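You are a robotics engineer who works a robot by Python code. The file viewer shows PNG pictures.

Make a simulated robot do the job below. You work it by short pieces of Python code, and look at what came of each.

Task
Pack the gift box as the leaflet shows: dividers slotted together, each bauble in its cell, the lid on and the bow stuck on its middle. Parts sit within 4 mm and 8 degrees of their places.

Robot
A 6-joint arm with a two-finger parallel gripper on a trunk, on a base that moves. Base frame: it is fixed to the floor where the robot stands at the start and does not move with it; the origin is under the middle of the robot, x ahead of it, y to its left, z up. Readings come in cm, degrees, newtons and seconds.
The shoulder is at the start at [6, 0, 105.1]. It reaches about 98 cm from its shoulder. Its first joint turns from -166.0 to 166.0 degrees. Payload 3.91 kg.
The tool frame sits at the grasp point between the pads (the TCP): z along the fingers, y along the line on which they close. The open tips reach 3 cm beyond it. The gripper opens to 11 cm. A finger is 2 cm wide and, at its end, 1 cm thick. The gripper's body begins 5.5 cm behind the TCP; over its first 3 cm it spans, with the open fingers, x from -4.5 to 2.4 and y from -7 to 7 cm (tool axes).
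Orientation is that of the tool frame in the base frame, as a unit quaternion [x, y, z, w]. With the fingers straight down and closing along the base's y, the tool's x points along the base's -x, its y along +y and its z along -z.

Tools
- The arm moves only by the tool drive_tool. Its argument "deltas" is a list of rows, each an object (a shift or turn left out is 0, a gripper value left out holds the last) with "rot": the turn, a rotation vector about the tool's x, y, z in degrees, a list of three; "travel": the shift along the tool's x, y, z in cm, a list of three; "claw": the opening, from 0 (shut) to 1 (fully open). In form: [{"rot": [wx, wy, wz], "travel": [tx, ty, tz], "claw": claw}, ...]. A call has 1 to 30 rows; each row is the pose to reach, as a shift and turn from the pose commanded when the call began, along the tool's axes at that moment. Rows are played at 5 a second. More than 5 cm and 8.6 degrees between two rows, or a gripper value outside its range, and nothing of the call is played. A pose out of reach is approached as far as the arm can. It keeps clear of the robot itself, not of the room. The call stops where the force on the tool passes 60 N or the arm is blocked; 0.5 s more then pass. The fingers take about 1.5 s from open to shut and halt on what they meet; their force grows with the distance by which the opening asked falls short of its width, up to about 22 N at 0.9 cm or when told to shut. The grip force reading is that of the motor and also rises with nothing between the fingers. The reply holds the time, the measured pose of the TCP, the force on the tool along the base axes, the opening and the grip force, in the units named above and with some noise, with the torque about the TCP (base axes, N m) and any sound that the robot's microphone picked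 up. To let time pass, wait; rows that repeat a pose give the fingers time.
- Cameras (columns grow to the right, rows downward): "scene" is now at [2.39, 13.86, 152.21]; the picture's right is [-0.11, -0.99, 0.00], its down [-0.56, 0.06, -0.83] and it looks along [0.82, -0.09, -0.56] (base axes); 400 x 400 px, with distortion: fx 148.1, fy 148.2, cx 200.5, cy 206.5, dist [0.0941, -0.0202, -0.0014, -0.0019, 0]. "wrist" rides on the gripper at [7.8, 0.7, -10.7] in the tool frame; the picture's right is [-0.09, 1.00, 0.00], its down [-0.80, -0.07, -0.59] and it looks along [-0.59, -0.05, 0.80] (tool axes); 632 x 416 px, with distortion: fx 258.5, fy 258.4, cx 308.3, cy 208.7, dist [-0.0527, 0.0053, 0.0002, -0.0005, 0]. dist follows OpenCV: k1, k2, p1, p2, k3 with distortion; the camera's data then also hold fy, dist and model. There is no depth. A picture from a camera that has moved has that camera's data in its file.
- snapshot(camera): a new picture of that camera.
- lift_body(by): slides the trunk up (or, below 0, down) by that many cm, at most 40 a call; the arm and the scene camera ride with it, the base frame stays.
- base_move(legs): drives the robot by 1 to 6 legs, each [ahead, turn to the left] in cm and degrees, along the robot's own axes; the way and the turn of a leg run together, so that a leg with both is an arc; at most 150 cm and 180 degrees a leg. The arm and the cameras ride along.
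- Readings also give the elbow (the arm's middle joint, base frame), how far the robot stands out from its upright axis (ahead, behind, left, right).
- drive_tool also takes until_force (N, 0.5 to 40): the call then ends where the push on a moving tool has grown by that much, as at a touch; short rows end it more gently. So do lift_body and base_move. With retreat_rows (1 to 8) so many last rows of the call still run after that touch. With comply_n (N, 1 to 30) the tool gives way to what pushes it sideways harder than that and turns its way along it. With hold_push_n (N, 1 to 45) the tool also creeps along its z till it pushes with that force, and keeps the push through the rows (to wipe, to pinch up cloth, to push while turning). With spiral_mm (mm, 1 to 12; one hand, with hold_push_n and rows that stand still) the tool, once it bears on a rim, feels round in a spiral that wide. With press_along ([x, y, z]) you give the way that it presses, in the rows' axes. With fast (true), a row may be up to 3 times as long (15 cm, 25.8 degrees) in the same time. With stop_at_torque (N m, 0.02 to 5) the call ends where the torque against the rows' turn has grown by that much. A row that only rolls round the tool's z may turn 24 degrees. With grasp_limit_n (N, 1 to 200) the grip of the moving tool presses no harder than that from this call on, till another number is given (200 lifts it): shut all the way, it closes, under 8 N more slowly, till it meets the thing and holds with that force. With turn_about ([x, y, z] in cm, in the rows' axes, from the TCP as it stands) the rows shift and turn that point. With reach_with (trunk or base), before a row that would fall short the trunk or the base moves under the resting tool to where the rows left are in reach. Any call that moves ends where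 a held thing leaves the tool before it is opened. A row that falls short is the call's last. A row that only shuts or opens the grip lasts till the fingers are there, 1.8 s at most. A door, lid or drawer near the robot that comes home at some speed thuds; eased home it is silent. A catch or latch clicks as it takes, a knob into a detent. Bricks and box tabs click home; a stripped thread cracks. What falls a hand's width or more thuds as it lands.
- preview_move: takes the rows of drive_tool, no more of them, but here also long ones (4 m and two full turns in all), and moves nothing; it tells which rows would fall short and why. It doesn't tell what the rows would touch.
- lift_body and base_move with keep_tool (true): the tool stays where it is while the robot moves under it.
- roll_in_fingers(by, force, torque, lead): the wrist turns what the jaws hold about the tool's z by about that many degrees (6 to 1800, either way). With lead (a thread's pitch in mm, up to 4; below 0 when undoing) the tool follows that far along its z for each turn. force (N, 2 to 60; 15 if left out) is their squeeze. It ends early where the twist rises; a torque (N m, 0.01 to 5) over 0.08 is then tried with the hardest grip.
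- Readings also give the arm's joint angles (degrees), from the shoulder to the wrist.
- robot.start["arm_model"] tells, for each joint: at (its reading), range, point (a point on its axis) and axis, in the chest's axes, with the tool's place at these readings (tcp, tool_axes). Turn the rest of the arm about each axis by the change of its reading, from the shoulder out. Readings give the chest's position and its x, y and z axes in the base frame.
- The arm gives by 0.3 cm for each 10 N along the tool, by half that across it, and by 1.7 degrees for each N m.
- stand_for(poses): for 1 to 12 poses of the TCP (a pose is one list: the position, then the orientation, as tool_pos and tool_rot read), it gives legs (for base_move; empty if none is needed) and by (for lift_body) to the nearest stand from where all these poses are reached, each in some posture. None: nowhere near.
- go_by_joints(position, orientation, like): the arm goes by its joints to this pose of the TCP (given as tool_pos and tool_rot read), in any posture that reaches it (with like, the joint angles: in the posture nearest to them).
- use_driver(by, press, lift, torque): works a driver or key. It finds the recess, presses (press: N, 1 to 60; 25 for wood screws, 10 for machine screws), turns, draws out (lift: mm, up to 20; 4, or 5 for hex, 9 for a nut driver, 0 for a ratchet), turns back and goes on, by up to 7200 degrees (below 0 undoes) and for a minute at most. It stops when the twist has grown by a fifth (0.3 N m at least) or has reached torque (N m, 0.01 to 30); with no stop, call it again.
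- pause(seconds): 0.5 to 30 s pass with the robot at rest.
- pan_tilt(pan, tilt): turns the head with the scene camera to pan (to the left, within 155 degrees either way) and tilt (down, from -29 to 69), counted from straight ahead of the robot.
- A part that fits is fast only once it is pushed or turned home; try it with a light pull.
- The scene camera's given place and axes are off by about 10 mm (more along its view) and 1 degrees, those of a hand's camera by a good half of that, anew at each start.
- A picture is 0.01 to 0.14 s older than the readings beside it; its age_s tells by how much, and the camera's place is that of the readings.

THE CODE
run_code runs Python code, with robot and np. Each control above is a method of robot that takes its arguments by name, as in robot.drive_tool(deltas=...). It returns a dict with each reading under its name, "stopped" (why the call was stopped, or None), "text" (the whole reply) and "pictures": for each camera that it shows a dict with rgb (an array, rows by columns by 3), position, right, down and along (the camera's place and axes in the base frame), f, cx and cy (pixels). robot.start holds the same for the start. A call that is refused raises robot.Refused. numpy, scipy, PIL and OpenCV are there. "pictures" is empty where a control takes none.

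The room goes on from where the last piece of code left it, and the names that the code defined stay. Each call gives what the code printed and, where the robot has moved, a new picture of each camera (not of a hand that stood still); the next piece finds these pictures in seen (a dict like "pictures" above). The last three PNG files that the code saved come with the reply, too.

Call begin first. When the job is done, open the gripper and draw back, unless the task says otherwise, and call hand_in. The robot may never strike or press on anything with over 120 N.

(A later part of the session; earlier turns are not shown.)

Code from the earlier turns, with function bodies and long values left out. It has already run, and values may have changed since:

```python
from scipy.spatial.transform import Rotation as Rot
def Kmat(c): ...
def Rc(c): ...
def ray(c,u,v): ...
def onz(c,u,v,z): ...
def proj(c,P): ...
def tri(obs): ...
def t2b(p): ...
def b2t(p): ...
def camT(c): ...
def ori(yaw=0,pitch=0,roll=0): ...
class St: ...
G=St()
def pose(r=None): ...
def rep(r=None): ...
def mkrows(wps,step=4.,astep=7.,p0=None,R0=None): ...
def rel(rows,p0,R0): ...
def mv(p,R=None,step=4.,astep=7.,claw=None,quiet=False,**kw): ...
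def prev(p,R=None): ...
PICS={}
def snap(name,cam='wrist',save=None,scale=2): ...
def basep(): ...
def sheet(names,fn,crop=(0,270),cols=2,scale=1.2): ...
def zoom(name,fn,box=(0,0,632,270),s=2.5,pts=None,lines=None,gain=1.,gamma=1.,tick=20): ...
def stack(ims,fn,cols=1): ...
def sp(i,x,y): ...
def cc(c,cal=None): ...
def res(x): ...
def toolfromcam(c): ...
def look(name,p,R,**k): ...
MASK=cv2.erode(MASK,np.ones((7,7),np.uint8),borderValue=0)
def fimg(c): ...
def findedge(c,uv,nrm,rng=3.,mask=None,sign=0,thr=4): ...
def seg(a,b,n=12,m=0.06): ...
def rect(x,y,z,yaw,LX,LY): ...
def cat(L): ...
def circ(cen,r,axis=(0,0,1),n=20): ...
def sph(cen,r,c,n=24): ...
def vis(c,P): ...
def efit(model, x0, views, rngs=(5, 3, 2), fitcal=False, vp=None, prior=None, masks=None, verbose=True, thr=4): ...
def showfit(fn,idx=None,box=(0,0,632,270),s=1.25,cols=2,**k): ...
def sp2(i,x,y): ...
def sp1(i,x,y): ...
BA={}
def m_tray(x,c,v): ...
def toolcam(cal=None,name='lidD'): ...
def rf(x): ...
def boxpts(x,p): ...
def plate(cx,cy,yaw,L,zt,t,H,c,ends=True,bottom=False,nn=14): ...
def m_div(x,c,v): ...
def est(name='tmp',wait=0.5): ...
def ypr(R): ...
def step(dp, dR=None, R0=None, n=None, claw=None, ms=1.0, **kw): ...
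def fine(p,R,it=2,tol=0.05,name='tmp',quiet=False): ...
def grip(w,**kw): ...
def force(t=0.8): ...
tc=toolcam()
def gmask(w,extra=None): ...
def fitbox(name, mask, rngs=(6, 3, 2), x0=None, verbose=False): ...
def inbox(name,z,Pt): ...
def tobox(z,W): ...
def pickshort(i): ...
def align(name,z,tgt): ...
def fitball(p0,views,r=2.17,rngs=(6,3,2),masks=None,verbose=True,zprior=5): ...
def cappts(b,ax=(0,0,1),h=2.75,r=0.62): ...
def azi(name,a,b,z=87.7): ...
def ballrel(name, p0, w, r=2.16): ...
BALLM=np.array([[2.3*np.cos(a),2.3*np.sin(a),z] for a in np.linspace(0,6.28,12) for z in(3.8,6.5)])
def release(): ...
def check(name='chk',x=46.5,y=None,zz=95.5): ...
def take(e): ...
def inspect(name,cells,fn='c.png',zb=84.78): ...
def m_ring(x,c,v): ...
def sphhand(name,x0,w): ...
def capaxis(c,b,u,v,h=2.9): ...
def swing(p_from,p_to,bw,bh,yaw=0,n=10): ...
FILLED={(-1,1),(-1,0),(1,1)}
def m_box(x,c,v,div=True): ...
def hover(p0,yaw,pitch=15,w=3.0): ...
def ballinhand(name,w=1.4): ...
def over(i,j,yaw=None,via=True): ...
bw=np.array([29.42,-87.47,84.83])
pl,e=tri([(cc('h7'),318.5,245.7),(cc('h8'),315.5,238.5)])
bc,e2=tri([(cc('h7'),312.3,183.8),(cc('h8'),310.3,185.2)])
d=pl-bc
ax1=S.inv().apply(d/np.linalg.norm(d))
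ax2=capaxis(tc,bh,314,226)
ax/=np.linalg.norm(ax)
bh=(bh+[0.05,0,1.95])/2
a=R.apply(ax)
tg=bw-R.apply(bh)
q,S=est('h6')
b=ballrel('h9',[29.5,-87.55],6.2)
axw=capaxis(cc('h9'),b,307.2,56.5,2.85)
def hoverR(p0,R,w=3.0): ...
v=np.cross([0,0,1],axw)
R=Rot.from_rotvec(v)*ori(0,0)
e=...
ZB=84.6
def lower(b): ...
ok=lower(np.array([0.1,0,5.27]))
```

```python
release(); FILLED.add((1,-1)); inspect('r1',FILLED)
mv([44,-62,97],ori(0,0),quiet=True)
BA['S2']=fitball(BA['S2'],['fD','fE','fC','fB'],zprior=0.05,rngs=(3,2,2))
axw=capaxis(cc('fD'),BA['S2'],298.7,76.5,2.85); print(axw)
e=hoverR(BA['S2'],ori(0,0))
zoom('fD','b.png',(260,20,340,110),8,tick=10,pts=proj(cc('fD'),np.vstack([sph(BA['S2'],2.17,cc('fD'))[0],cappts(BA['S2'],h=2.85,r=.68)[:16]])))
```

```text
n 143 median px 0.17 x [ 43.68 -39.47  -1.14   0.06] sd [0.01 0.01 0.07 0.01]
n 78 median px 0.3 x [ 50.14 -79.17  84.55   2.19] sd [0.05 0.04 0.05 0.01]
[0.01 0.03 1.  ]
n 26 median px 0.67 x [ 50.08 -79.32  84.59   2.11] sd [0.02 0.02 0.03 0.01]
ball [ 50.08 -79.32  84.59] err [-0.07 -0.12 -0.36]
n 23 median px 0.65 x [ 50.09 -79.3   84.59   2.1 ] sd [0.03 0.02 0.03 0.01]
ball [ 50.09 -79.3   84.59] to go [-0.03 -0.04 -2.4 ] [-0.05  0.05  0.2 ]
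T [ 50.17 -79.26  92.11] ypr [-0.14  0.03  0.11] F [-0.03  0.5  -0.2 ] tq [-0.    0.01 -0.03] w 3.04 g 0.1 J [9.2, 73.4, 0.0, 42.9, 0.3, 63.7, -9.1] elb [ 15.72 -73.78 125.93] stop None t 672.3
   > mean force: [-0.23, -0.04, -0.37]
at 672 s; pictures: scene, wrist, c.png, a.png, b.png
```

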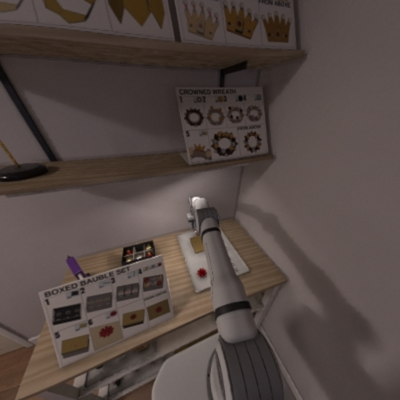

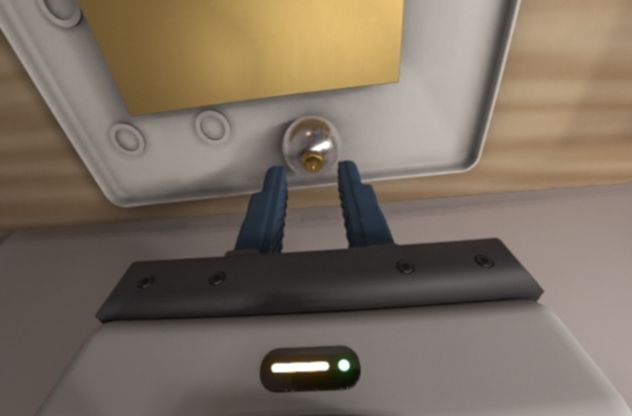

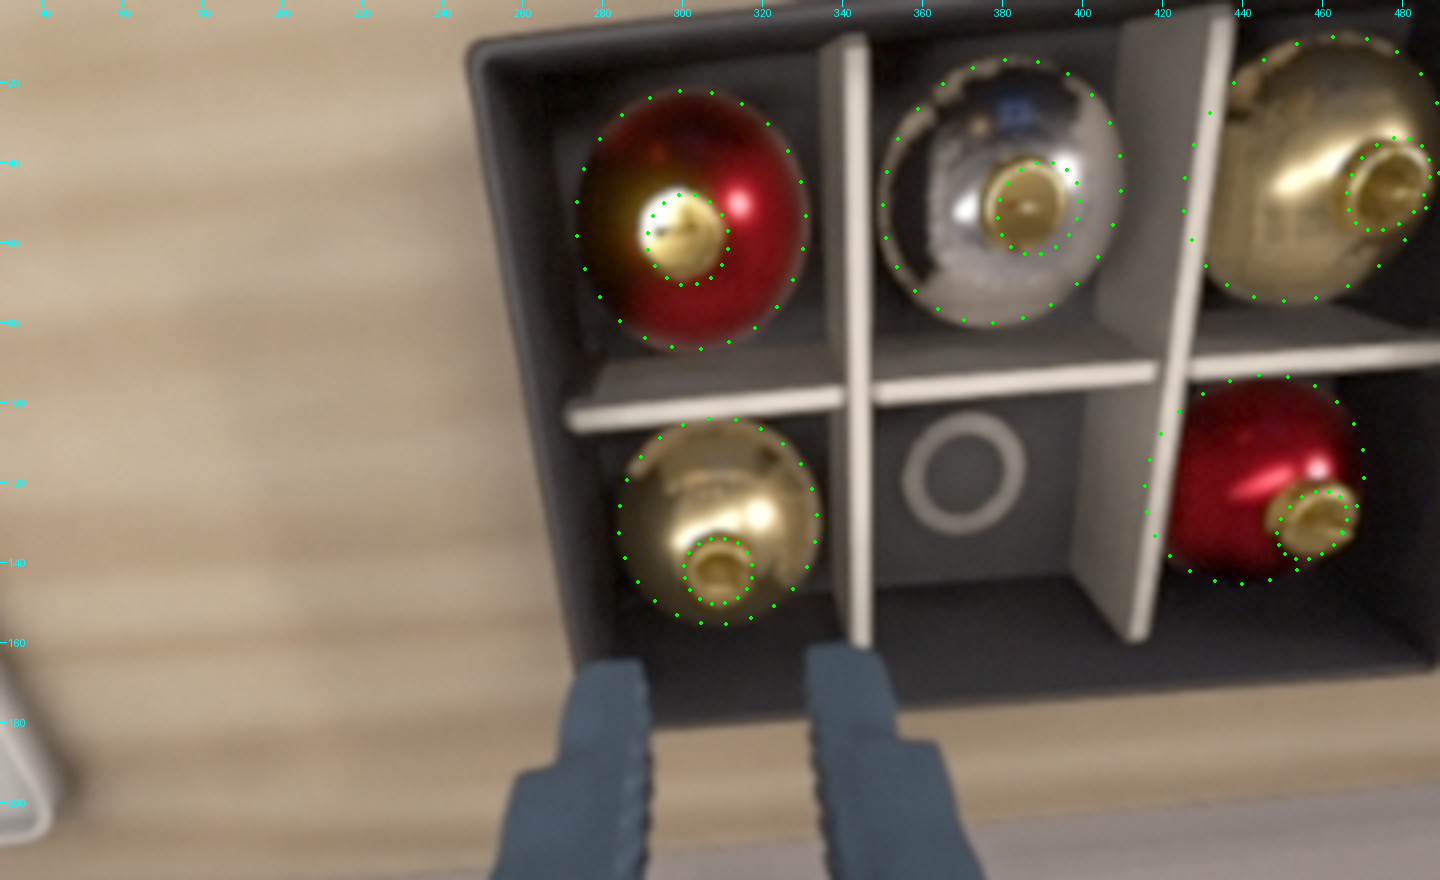

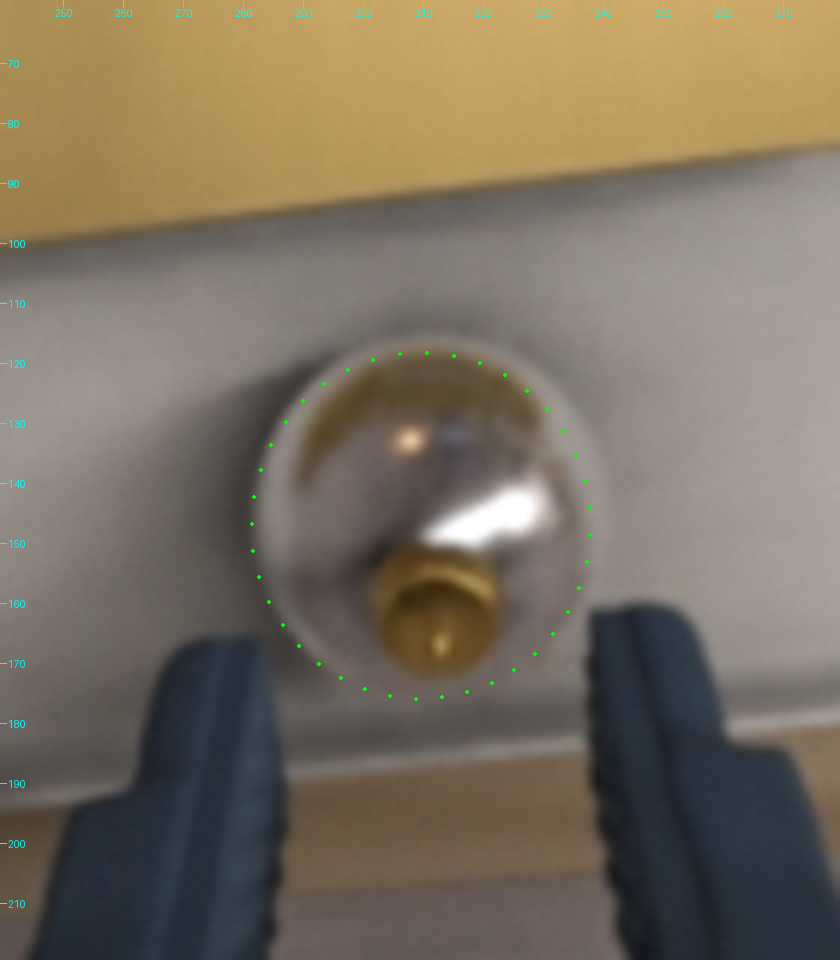

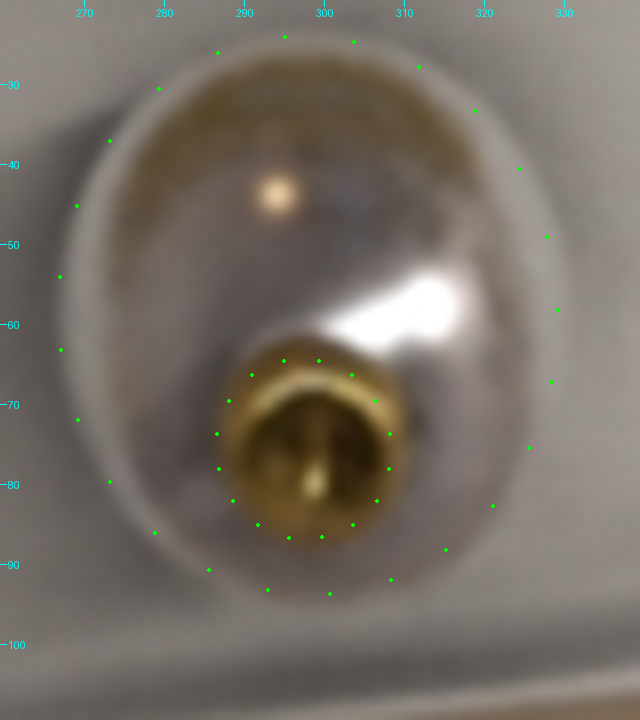

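```python
if take(e+[-0.08,0.12,0]): e=over(1,0,yaw=88); rep()
```

```text
T [ 49.94 -79.06  89.94] ypr [-0.14 -0.08  0.14] F [0.61 0.2  0.8 ] tq [-0.   -0.02  0.02] w 3.04 g 0.0 J [9.1, 75.2, 0.0, 42.9, 0.3, 61.9, -9.0] elb [ 15.82 -73.83 124.39] stop None t 674.2
   > joints allow a turn about the tool's z of: [180.0, -160.0]
w 1.32 g 5.6 in hand [-0.15 -0.14  5.2 ]
n 97 median px 0.27 x [ 43.65 -39.38  -1.37   0.04] sd [0.01 0.01 0.09 0.02]
in hand [ 0.01 -0.01  5.19] [0.  0.  5.2] in box [ 2.76  0.05 91.32] cell [2.9 0. ] w 1.32
T [ 46.5  -39.36  96.56] ypr [87.83  0.16 -0.04] F [ 0.58  0.69 -0.2 ] tq [-0.02  0.04  0.  ] w 1.32 g 5.5 J [-21.8, 72.2, 0.0, 38.4, 0.2, 69.3, -65.9] elb [ 13.06 -52.88 126.65] stop None t 687.8
   > mean force: [-0.07, -0.06, -0.19]
at 688 s; pictures: scene, wrist, b.png, a.png
```

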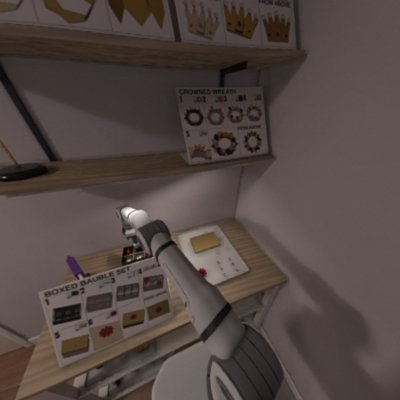

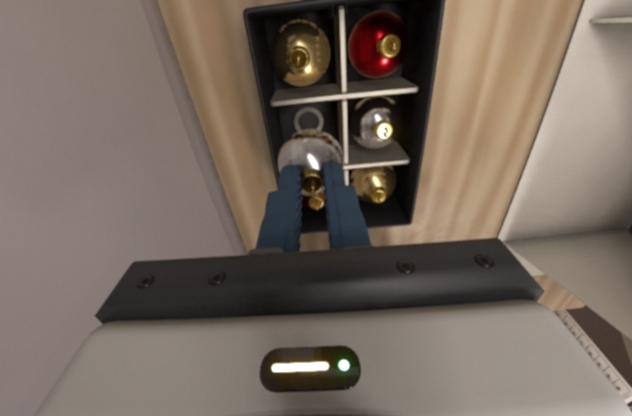

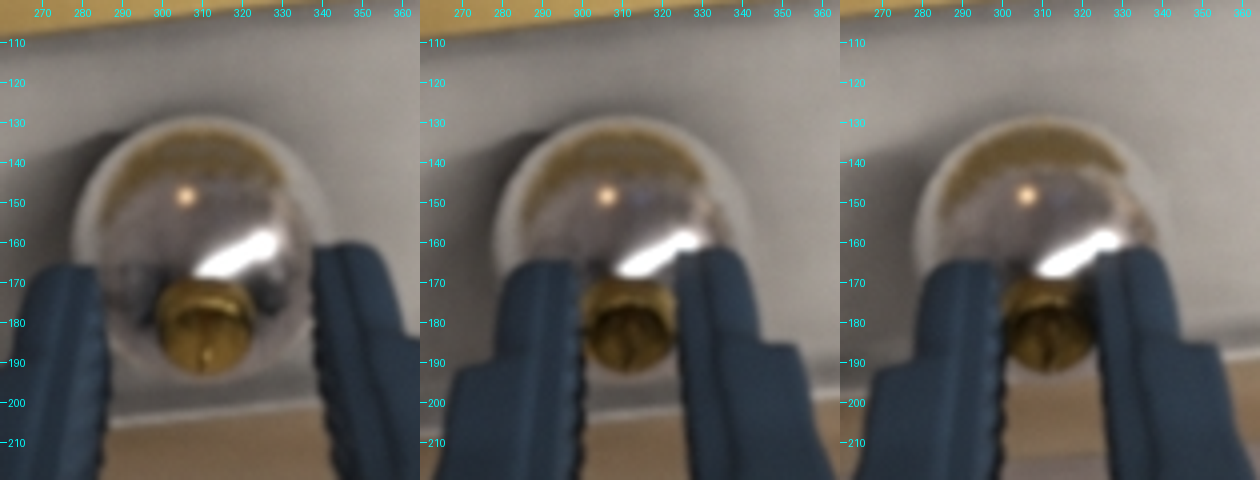

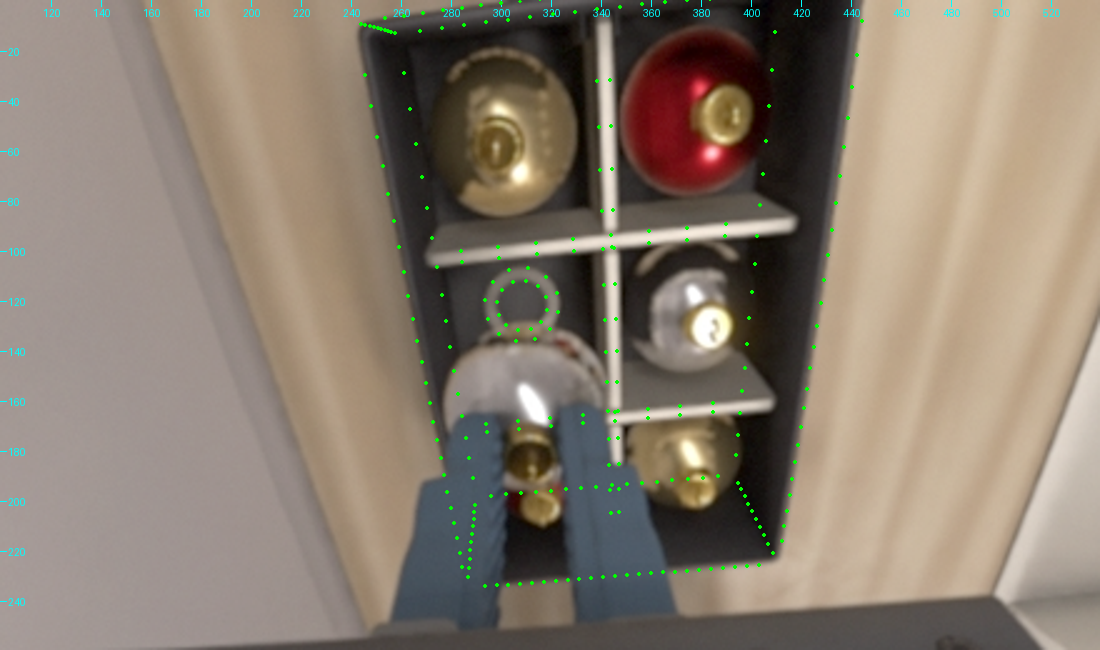

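```python
ok=lower(np.array([-0.03,0,5.25])); print(ok)
if ok:
    release(); FILLED.add((1,0)); grip(11)
    look('k0',[44,-37,96],ori(90,0),quiet=True)
    check('k1',y=-40,x=46); inspect('k1',FILLED)
    z=fitbox('k0',MASK,verbose=True); c=cc('k0'); P=[]
    for i,j in FILLED:
        b=boxpts(z,[i*2.905,j*5.81,84.78+z[3]]); P+=[sph(b,2.17,c)[0],cappts(b,h=2.85,r=0.68)[:16]]
    zoom('k0','b.png',(190,0,440,240),5,gamma=.7,pts=proj(c,np.vstack(P)))
```

```text
T [ 46.68 -39.24  90.76] ypr [87.89 -0.31  0.09] F [0.14 0.39 0.2 ] tq [-0.02  0.   -0.01] w 1.32 g 5.5 J [-21.9, 78.6, 0.0, 34.1, -0.2, 67.6, -65.7] elb [ 13.76 -52.49 122.29] stop None t 692.0
   > joints allow a turn about the tool's z of: [230.0, -100.0]
n 63 median px 0.19 x [ 43.74 -39.21  -1.34   0.01] sd [0.01 0.01 0.1  0.01]
in box [ 2.99  0.1  85.57] [-0.21 -0.15  0.43]
stopped in row 16: the force on the tool changed by as much as was asked; the commanded pose now lies on the row's line, as far along as the tool got
n 45 median px 0.08 x [ 43.72 -39.27  -1.23   0.11] sd [0.01 0.01 0.13 0.02]
in box [ 3.04  0.04 84.56] [0.02 0.34 0.01]
None
n 59 median px 0.16 x [ 43.79 -39.26  -0.99   0.06] sd [0.01 0.01 0.11 0.01]
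in box [ 2.86 -0.   84.76] [0.15 0.17 0.87]
True
n 134 median px 0.2 x [ 43.65 -39.38  -1.09   0.07] sd [0.01 0.01 0.07 0.01]
n 123 median px 0.35 x [ 43.73 -39.24  -1.31  -0.12] sd [0.01 0.01 0.08 0.02]
at 713 s; pictures: scene, wrist, c.png, b.png
```

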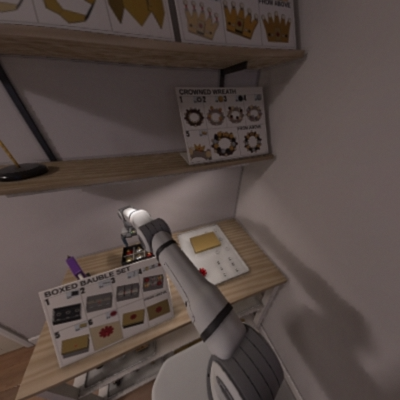

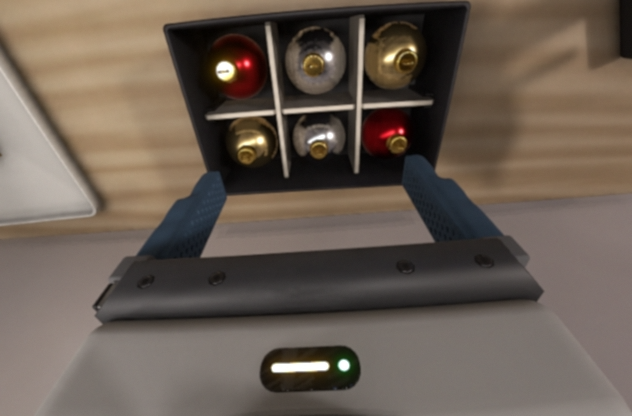

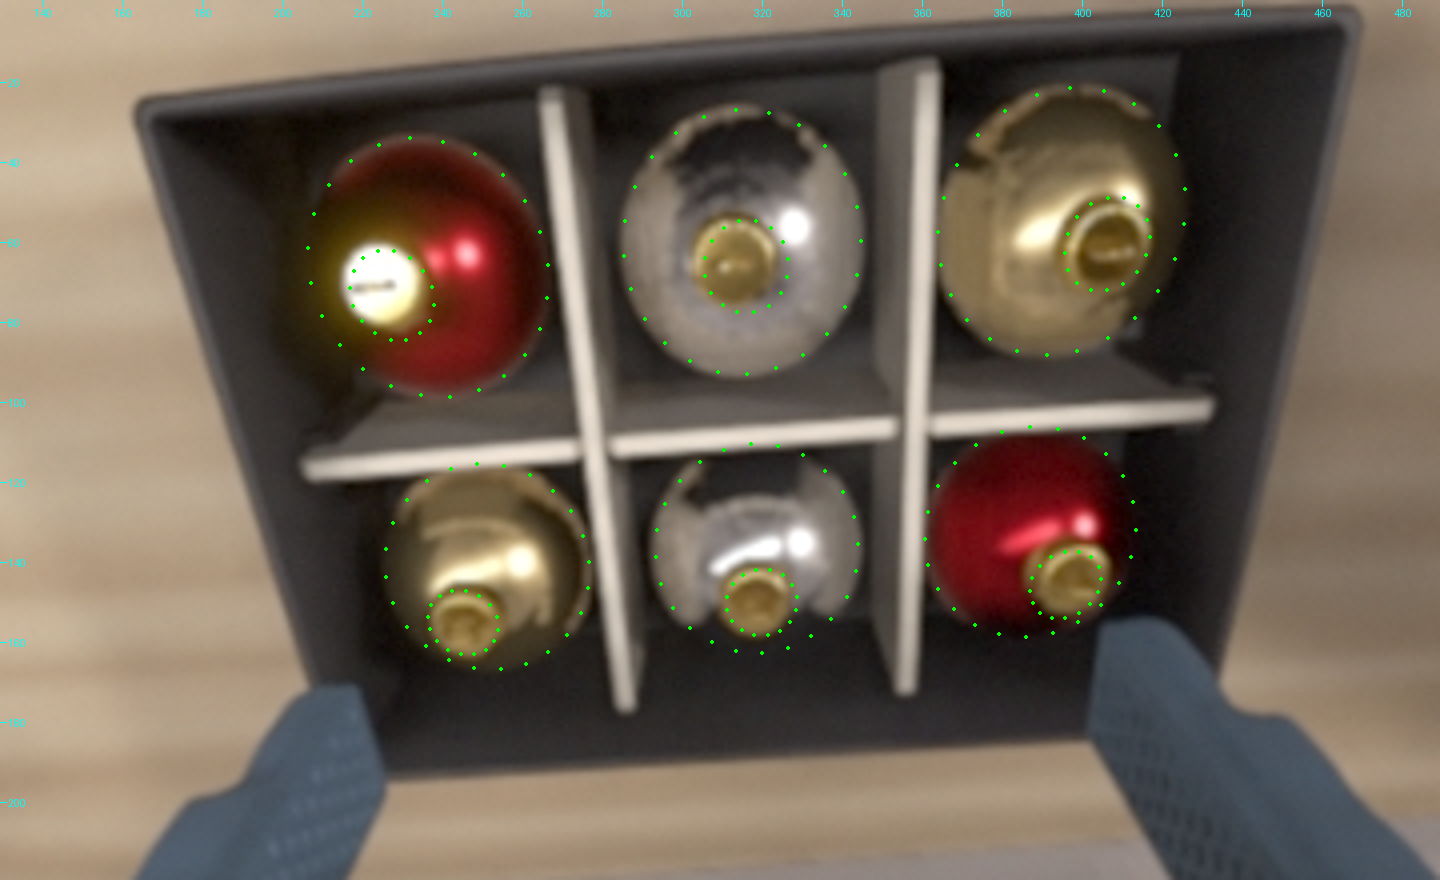

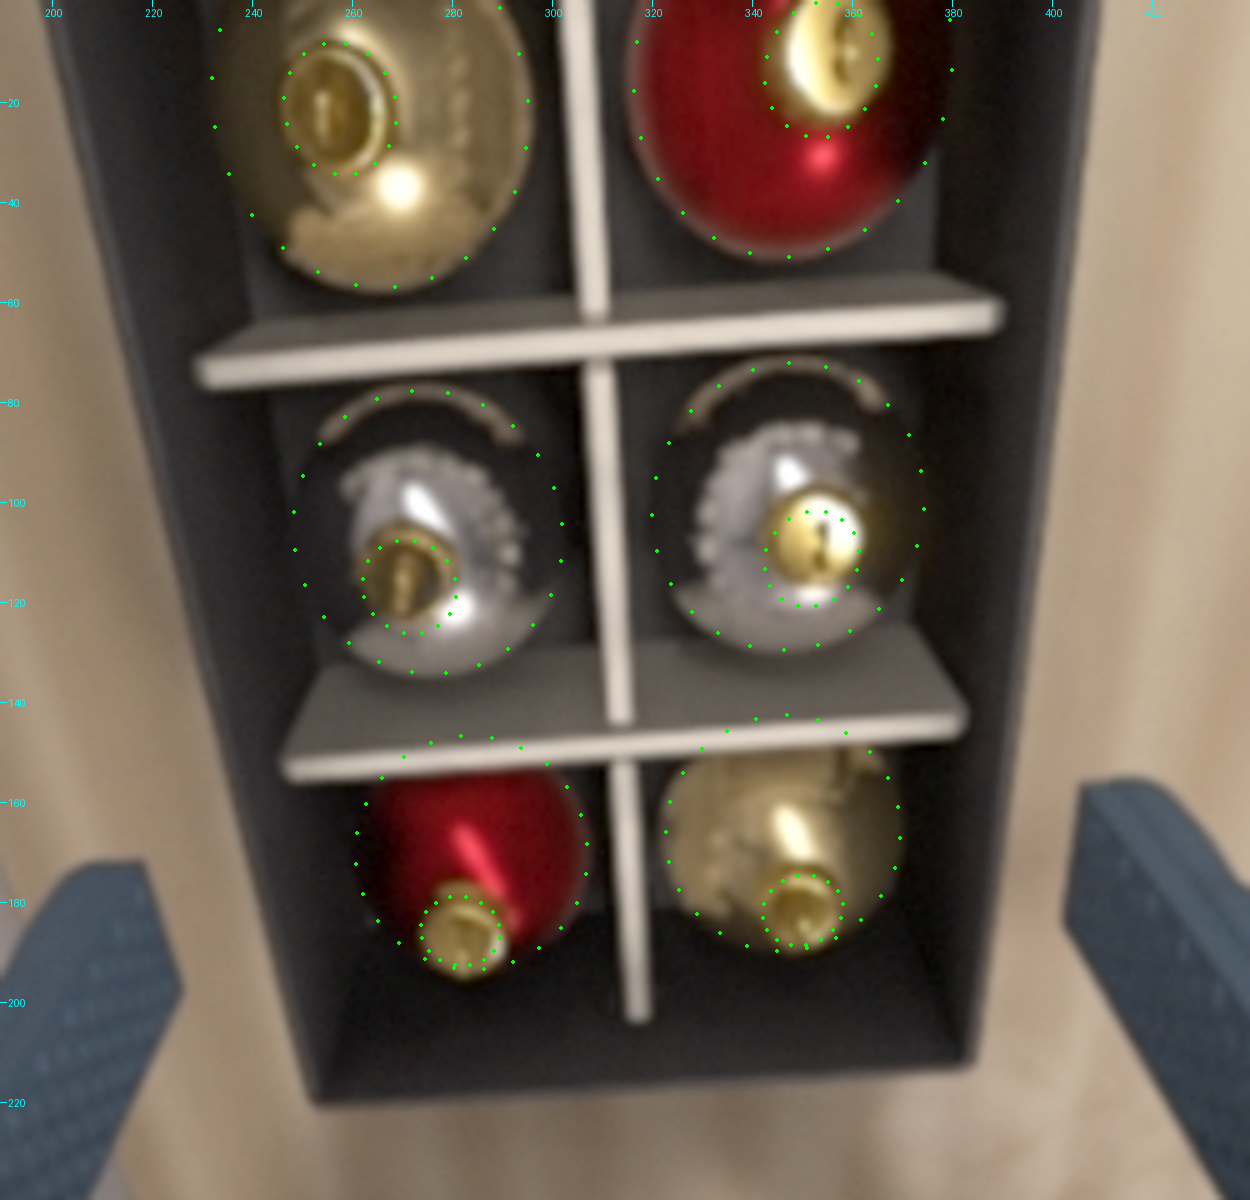

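```python
mv([44,-62,97],ori(0,0),quiet=True)
look('l0',[42,-82,97],ori(0,0),quiet=True)
look('l1',[37,-77,95],ori(-44,0),quiet=True)
look('l2',[34,-82,92],ori(0,20),quiet=True)
def m_lid(x,c,v):
    X,Y,zt,yaw,LX,LY,H=x[:7]
    Cn=rect(X,Y,zt,yaw,LX,LY);Cb=Cn-[0,0,H];L=[];sg=[];face=[]
    for i in range(4):
        a,b=Cn[i],Cn[(i+1)%4];n=(a+b)/2-[X,Y,zt];n/=np.linalg.norm(n);f=n@(c['position']-a);face.append(f>0)
        L.append(seg(a,b,24));sg+=[0 if (f<0 or f>3) else 9]*24
        L.append(seg(Cb[i],Cb[(i+1)%4],16));sg+=[0 if f>3 else 9]*16
    for i in range(4):
        L.append(seg(Cn[i],Cb[i],4,.2));sg+=[0 if face[i]!=face[i-1] else 9]*4
    return (*cat(L),np.array(sg))
z=efit(m_lid,np.r_[39.75,-82.5,84.35,1.43,12.9,18.8,2.05],['l0','l1','l2','fB','rA'],vp=(0.06,0.1),rngs=(4,2,2)); LID=z[:7].copy()
showfit('a.png',idx=[0,1,2,3],box=(60,0,580,260),s=1.6)
zoom('l2','b.png',(380,100,540,200),8,tick=10)
```

```text
n 310 median px 0.1 x [ 39.84 -82.6   84.47   1.47  12.84  18.72   2.25] sd [0.05 0.04 0.09 0.07 0.05 0.08 0.02]
at 722 s; pictures: scene, wrist, a.png, b.png
```

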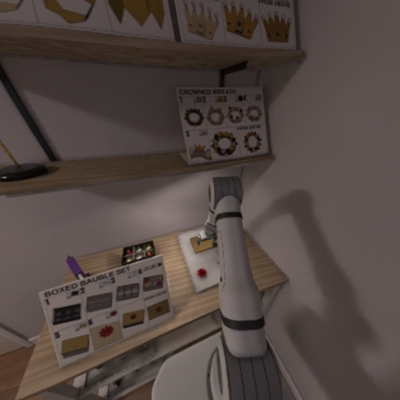

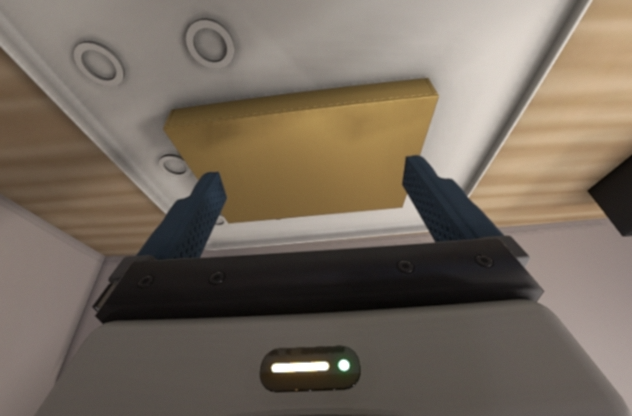

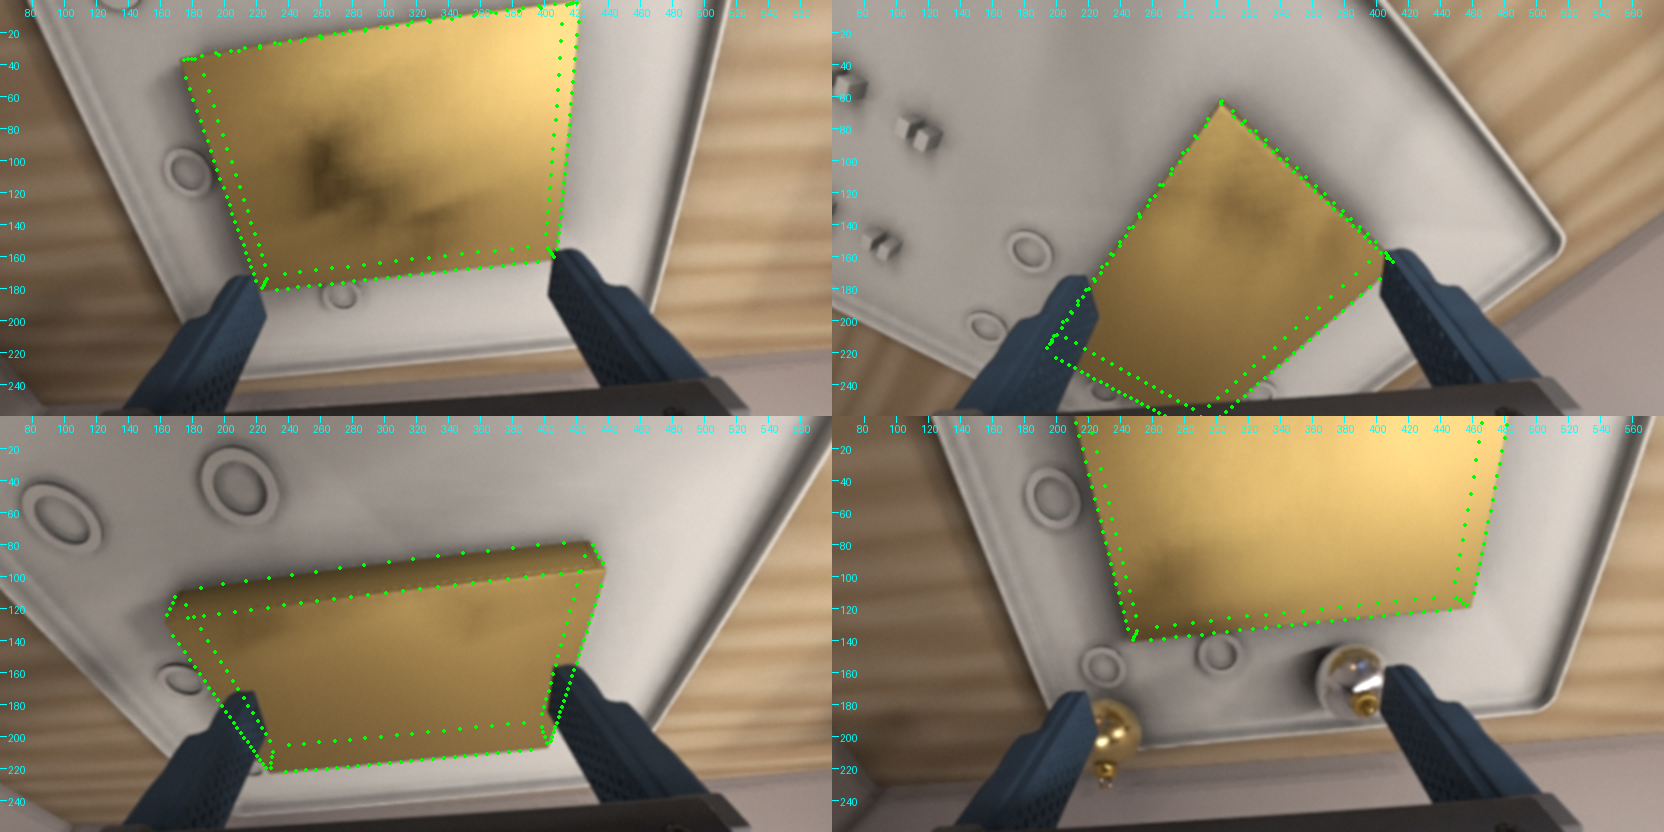

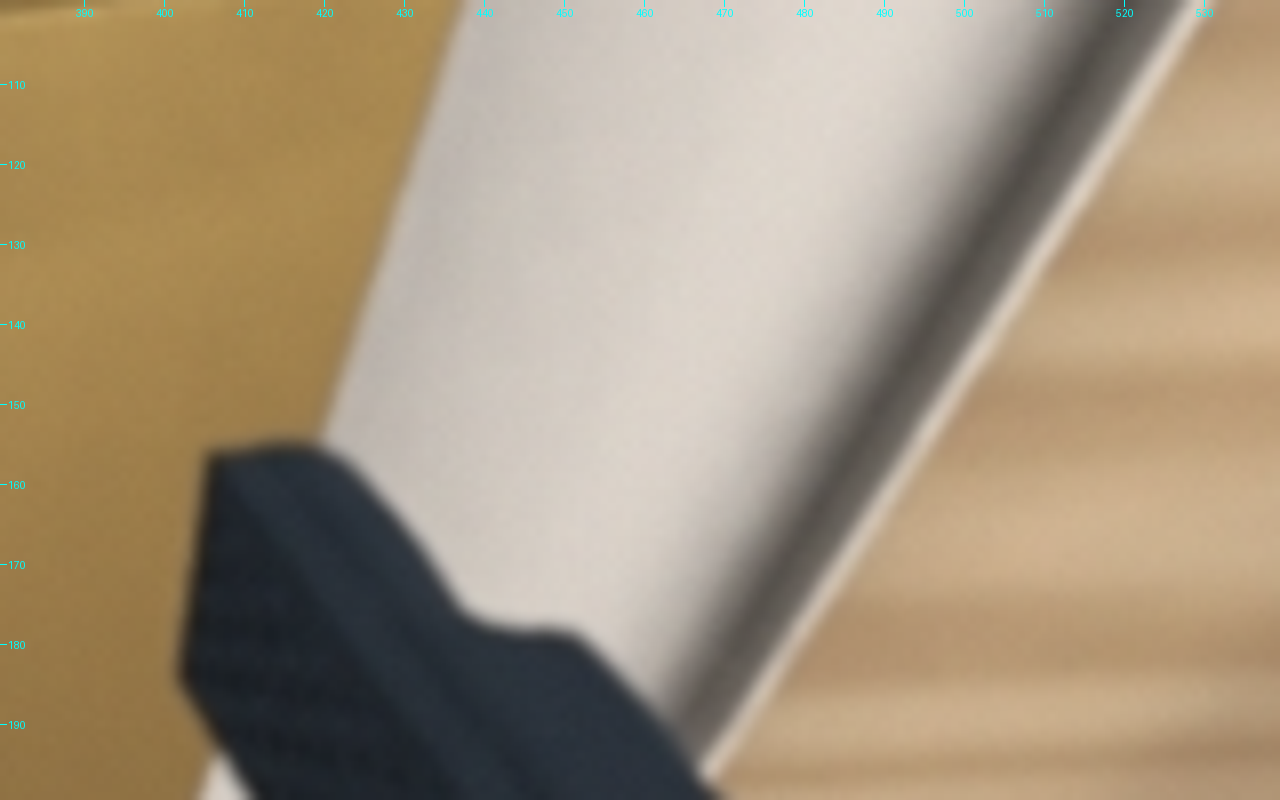

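```python
def lidcorner(L,i): return rect(L[0],L[1],L[2],L[3],L[4],L[5])[i]
def fitlid(name,L0,w=11,verbose=True,rngs=(6,3,2)):
    def m(x,c,v): return m_lid(np.r_[x[0],x[1],L0[2]+x[3],x[2],L0[4:7]],c,v)
    z=efit(m,np.r_[L0[0],L0[1],L0[3],0],[name],rngs=rngs,masks={name:gmask(w)},verbose=verbose,prior=np.array([3,3,10,0.05]))
    return np.r_[z[0],z[1],L0[2]+z[3],z[2],L0[4:7]]
cn=lidcorner(LID,1); yw=LID[3]-45; R=ori(yw,0); tg=np.r_[(cn-R.apply([4.0,0,0]))[:2],85.55]
mv(tg+[0,0,8],ori(-20,5),quiet=True); mv(tg+[0,0,3],R,quiet=True); est('m0'); L=fitlid('m0',LID); p,S=toolfromcam(PICS['m0'])
cn=lidcorner(L,1); print('corner in tool',S.inv().apply(cn-p),ypr(S))
tg=np.r_[(cn-R.apply([4.0,0,0]))[:2],85.55]; e=tg-p
step([e[0],e[1],0],np.degrees((R*S.inv()).as_rotvec())); step([0,0,e[2]],ms=0.25,until_force=2.5); rep()
est('m1'); L1=fitlid('m1',L); p,S=toolfromcam(PICS['m1']); print('corner in tool',S.inv().apply(lidcorner(L1,1)-p))
if not G.last['stopped']:
    for w in(10.4,10.0,9.6,9.2):
        grip(w,grasp_limit_n=200); f=force(0.6); print(w,G.last['width'],G.last['grip_force'],f)
    est('m2'); L2=fitlid('m2',L1,9.5); p,S=toolfromcam(PICS['m2']); print('corner in tool',S.inv().apply(lidcorner(L2,1)-p))
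    stack([zoom(n,None,(160,60,470,260),3) for n in('m1','m2')],'a.png',1)
```

```text
Traceback (most recent call last):
  File "code85", line 8, in <module>
    mv(tg+[0,0,8],ori(-20,5),quiet=True); mv(tg+[0,0,3],R,quiet=True); est('m0'); L=fitlid('m0',LID); p,S=toolfromcam(PICS['m0'])
                                                                                    ~~~~~~^^^^^^^^^^
  File "code85", line 5, in fitlid
    z=efit(m,np.r_[L0[0],L0[1],L0[3],0],[name],rngs=rngs,masks={name:gmask(w)},verbose=verbose,prior=np.array([3,3,10,0.05]))
  File "code18", line 73, in efit
    s=least_squares(res,z,max_nfev=15); z=s.x
  File "code18", line 66, in res
    r=np.concatenate(r); res.n=len(r)
ValueError: need at least one array to concatenate
at 725 s; pictures: scene, wrist
```

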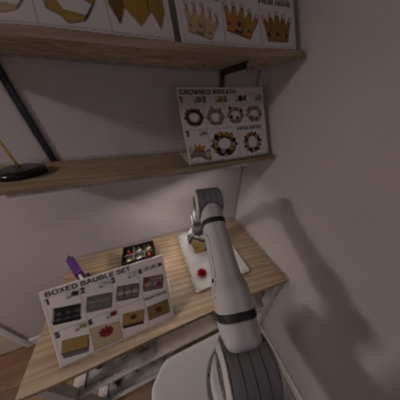

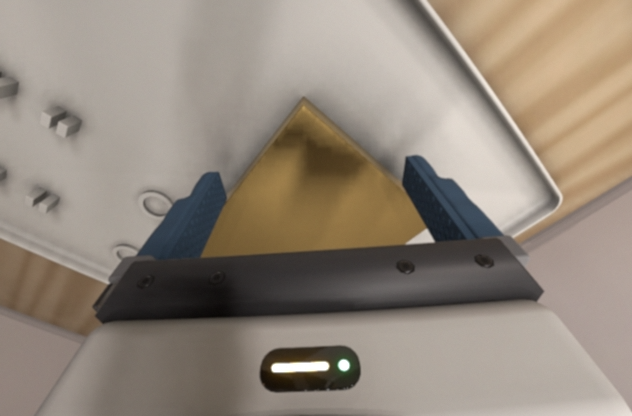

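```python
def m_lid(x,c,v):
    X,Y,zt,yaw,LX,LY,H=x[:7]
    Cn=rect(X,Y,zt,yaw,LX,LY);Cb=Cn-[0,0,H];L=[];sg=[];face=[]
    for i in range(4):
        a,b=Cn[i],Cn[(i+1)%4];n=(a+b)/2-[X,Y,zt];n/=np.linalg.norm(n);f=n@(c['position']-a);face.append(f>0)
        L.append(seg(a,b,40,.02));sg+=[0 if (f<0 or f>4) else 9]*40
        L.append(seg(Cb[i],Cb[(i+1)%4],40,.02));sg+=[0 if f>0 else 9]*40
    for i in range(4):
        L.append(seg(Cn[i],Cb[i],4,.2));sg+=[0 if face[i]!=face[i-1] else 9]*4
    return (*cat(L),np.array(sg))
L=fitlid('m0',LID,rngs=(3,2,2)); p,S=toolfromcam(PICS['m0'])
cn=lidcorner(L,1); print('corner in tool',S.inv().apply(cn-p),ypr(S))
tg=np.r_[(cn-R.apply([4.0,0,0]))[:2],85.55]; e=tg-p
step([e[0],e[1],0],np.degrees((R*S.inv()).as_rotvec())); step([0,0,e[2]],ms=0.25,until_force=2.5); rep(); st=G.last['stopped']
est('m1'); L1=fitlid('m1',L,rngs=(3,2,2)); p,S=toolfromcam(PICS['m1']); print('corner in tool',S.inv().apply(lidcorner(L1,1)-p))
if not st:
    for w in(10.4,10.0,9.6,9.2):
        grip(w,grasp_limit_n=200); f=force(0.6); print(w,G.last['width'],G.last['grip_force'],f)
    est('m2')
    stack([zoom(n,None,(160,60,470,260),3) for n in('m1','m2')],'a.png',1)
```

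```text
n 47 median px 0.13 x [ 39.63 -82.58   1.26   0.02] sd [0.02 0.02 0.17 0.04]
corner in tool [ 4.06 -0.14  4.15] [-43.7    0.06   0.3 ]
T [ 36.   -76.07  85.43] ypr [-43.7    0.36  -0.2 ] F [-0.44  0.05  0.2 ] tq [ 0.02 -0.02 -0.01] w 11.01 g 0.1 J [8.2, 59.6, 0.0, 87.3, -0.5, 33.0, 36.1] elb [ 12.99 -72.78 135.01] stop None t 729.1
   > joints allow a turn about the tool's z of: [130.0, -200.0]
n 40 median px 0.09 x [ 39.62 -82.52   1.49  -0.  ] sd [0.02 0.01 0.15 0.05]
corner in tool [ 4.03 -0.08  0.87]
10.4 10.36 0.3 [-0.01  0.11  0.53]
10.0 9.99 0.4 [-0.65  0.3   1.03]
9.6 9.63 0.1 [0.02 0.02 0.75]
9.2 9.17 0.0 [-0.83 -0.04  0.61]
at 736 s; pictures: scene, wrist, a.png
```

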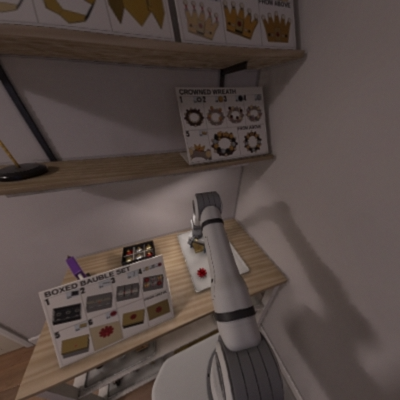

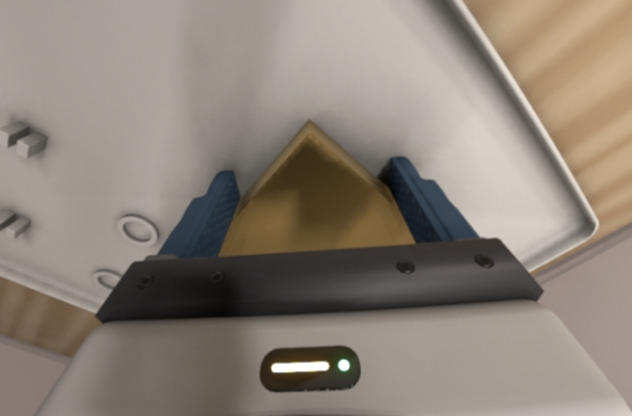

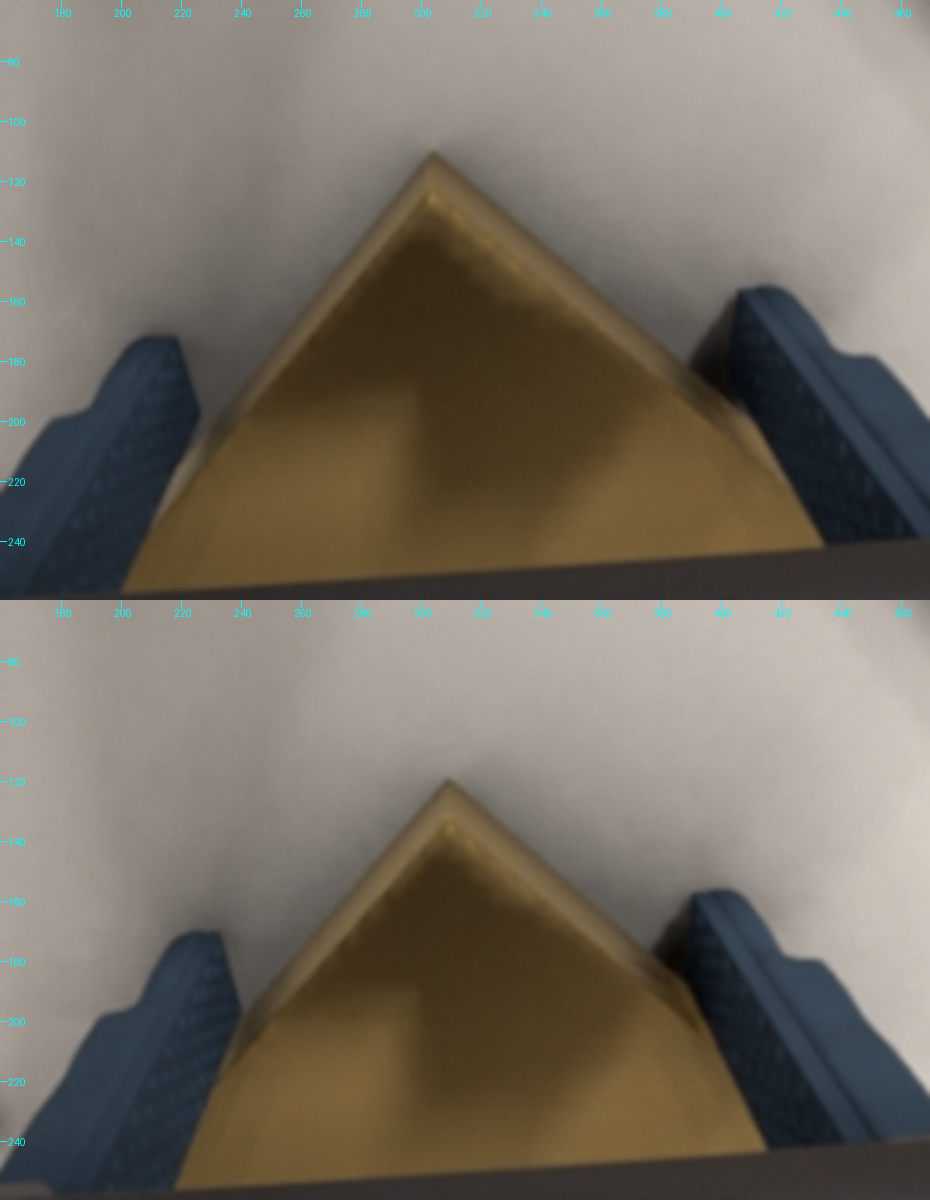

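```python
grip(11); step([0,0,9],ms=1.5)
look('l3',[42,-76,97],ori(0,0),quiet=True)
look('l4',[40,-80,96],ori(90,0),quiet=True)
z=efit(m_lid,LID+[0.3,-0.3,0,0,0,0,0],['l3','l4'],vp=(0.06,0.1),rngs=(8,4,2),prior=np.array([2,2,.05,10,.03,.03,.03])); L=z[:7].copy()
showfit('a.png',box=(60,0,580,260),s=2.4,cols=1)
def m_rim(x,c,v):
    return cat([seg([x[0]+t*0+15,x[1]+0,x[2]],[52,x[1]+37*np.tan(np.radians(x[3])),x[2]],40) for t in[0]])
print('rail',onz(tc,135,262,-5.5),onz(tc,500,238,-5.5),[ray(tc,*uv)[0]+ray(tc,*uv)[1]*(2.4-ray(tc,*uv)[0][0])/ray(tc,*uv)[1][0] for uv in[(100,322),(543,298),(30,415),(630,405)]])
zoom('l4','b.png',(220,130,420,260),6,tick=10)
```

```text
n 256 median px 0.2 x [ 40.19 -82.71  84.48   0.35  12.83  18.72   2.25] sd [0.05 0.06 0.04 0.09 0.02 0.02 0.03]
rail [ 2.33 -5.19 -5.5 ] [ 2.35  5.39 -5.5 ] [array([ 2.4 , -4.95, -7.49]), array([ 2.4 ,  5.17, -7.49]), array([ 2.4 , -5.14, -9.38]), array([ 2.4 ,  5.19, -9.53])]
at 745 s; pictures: scene, wrist, a.png, b.png
```

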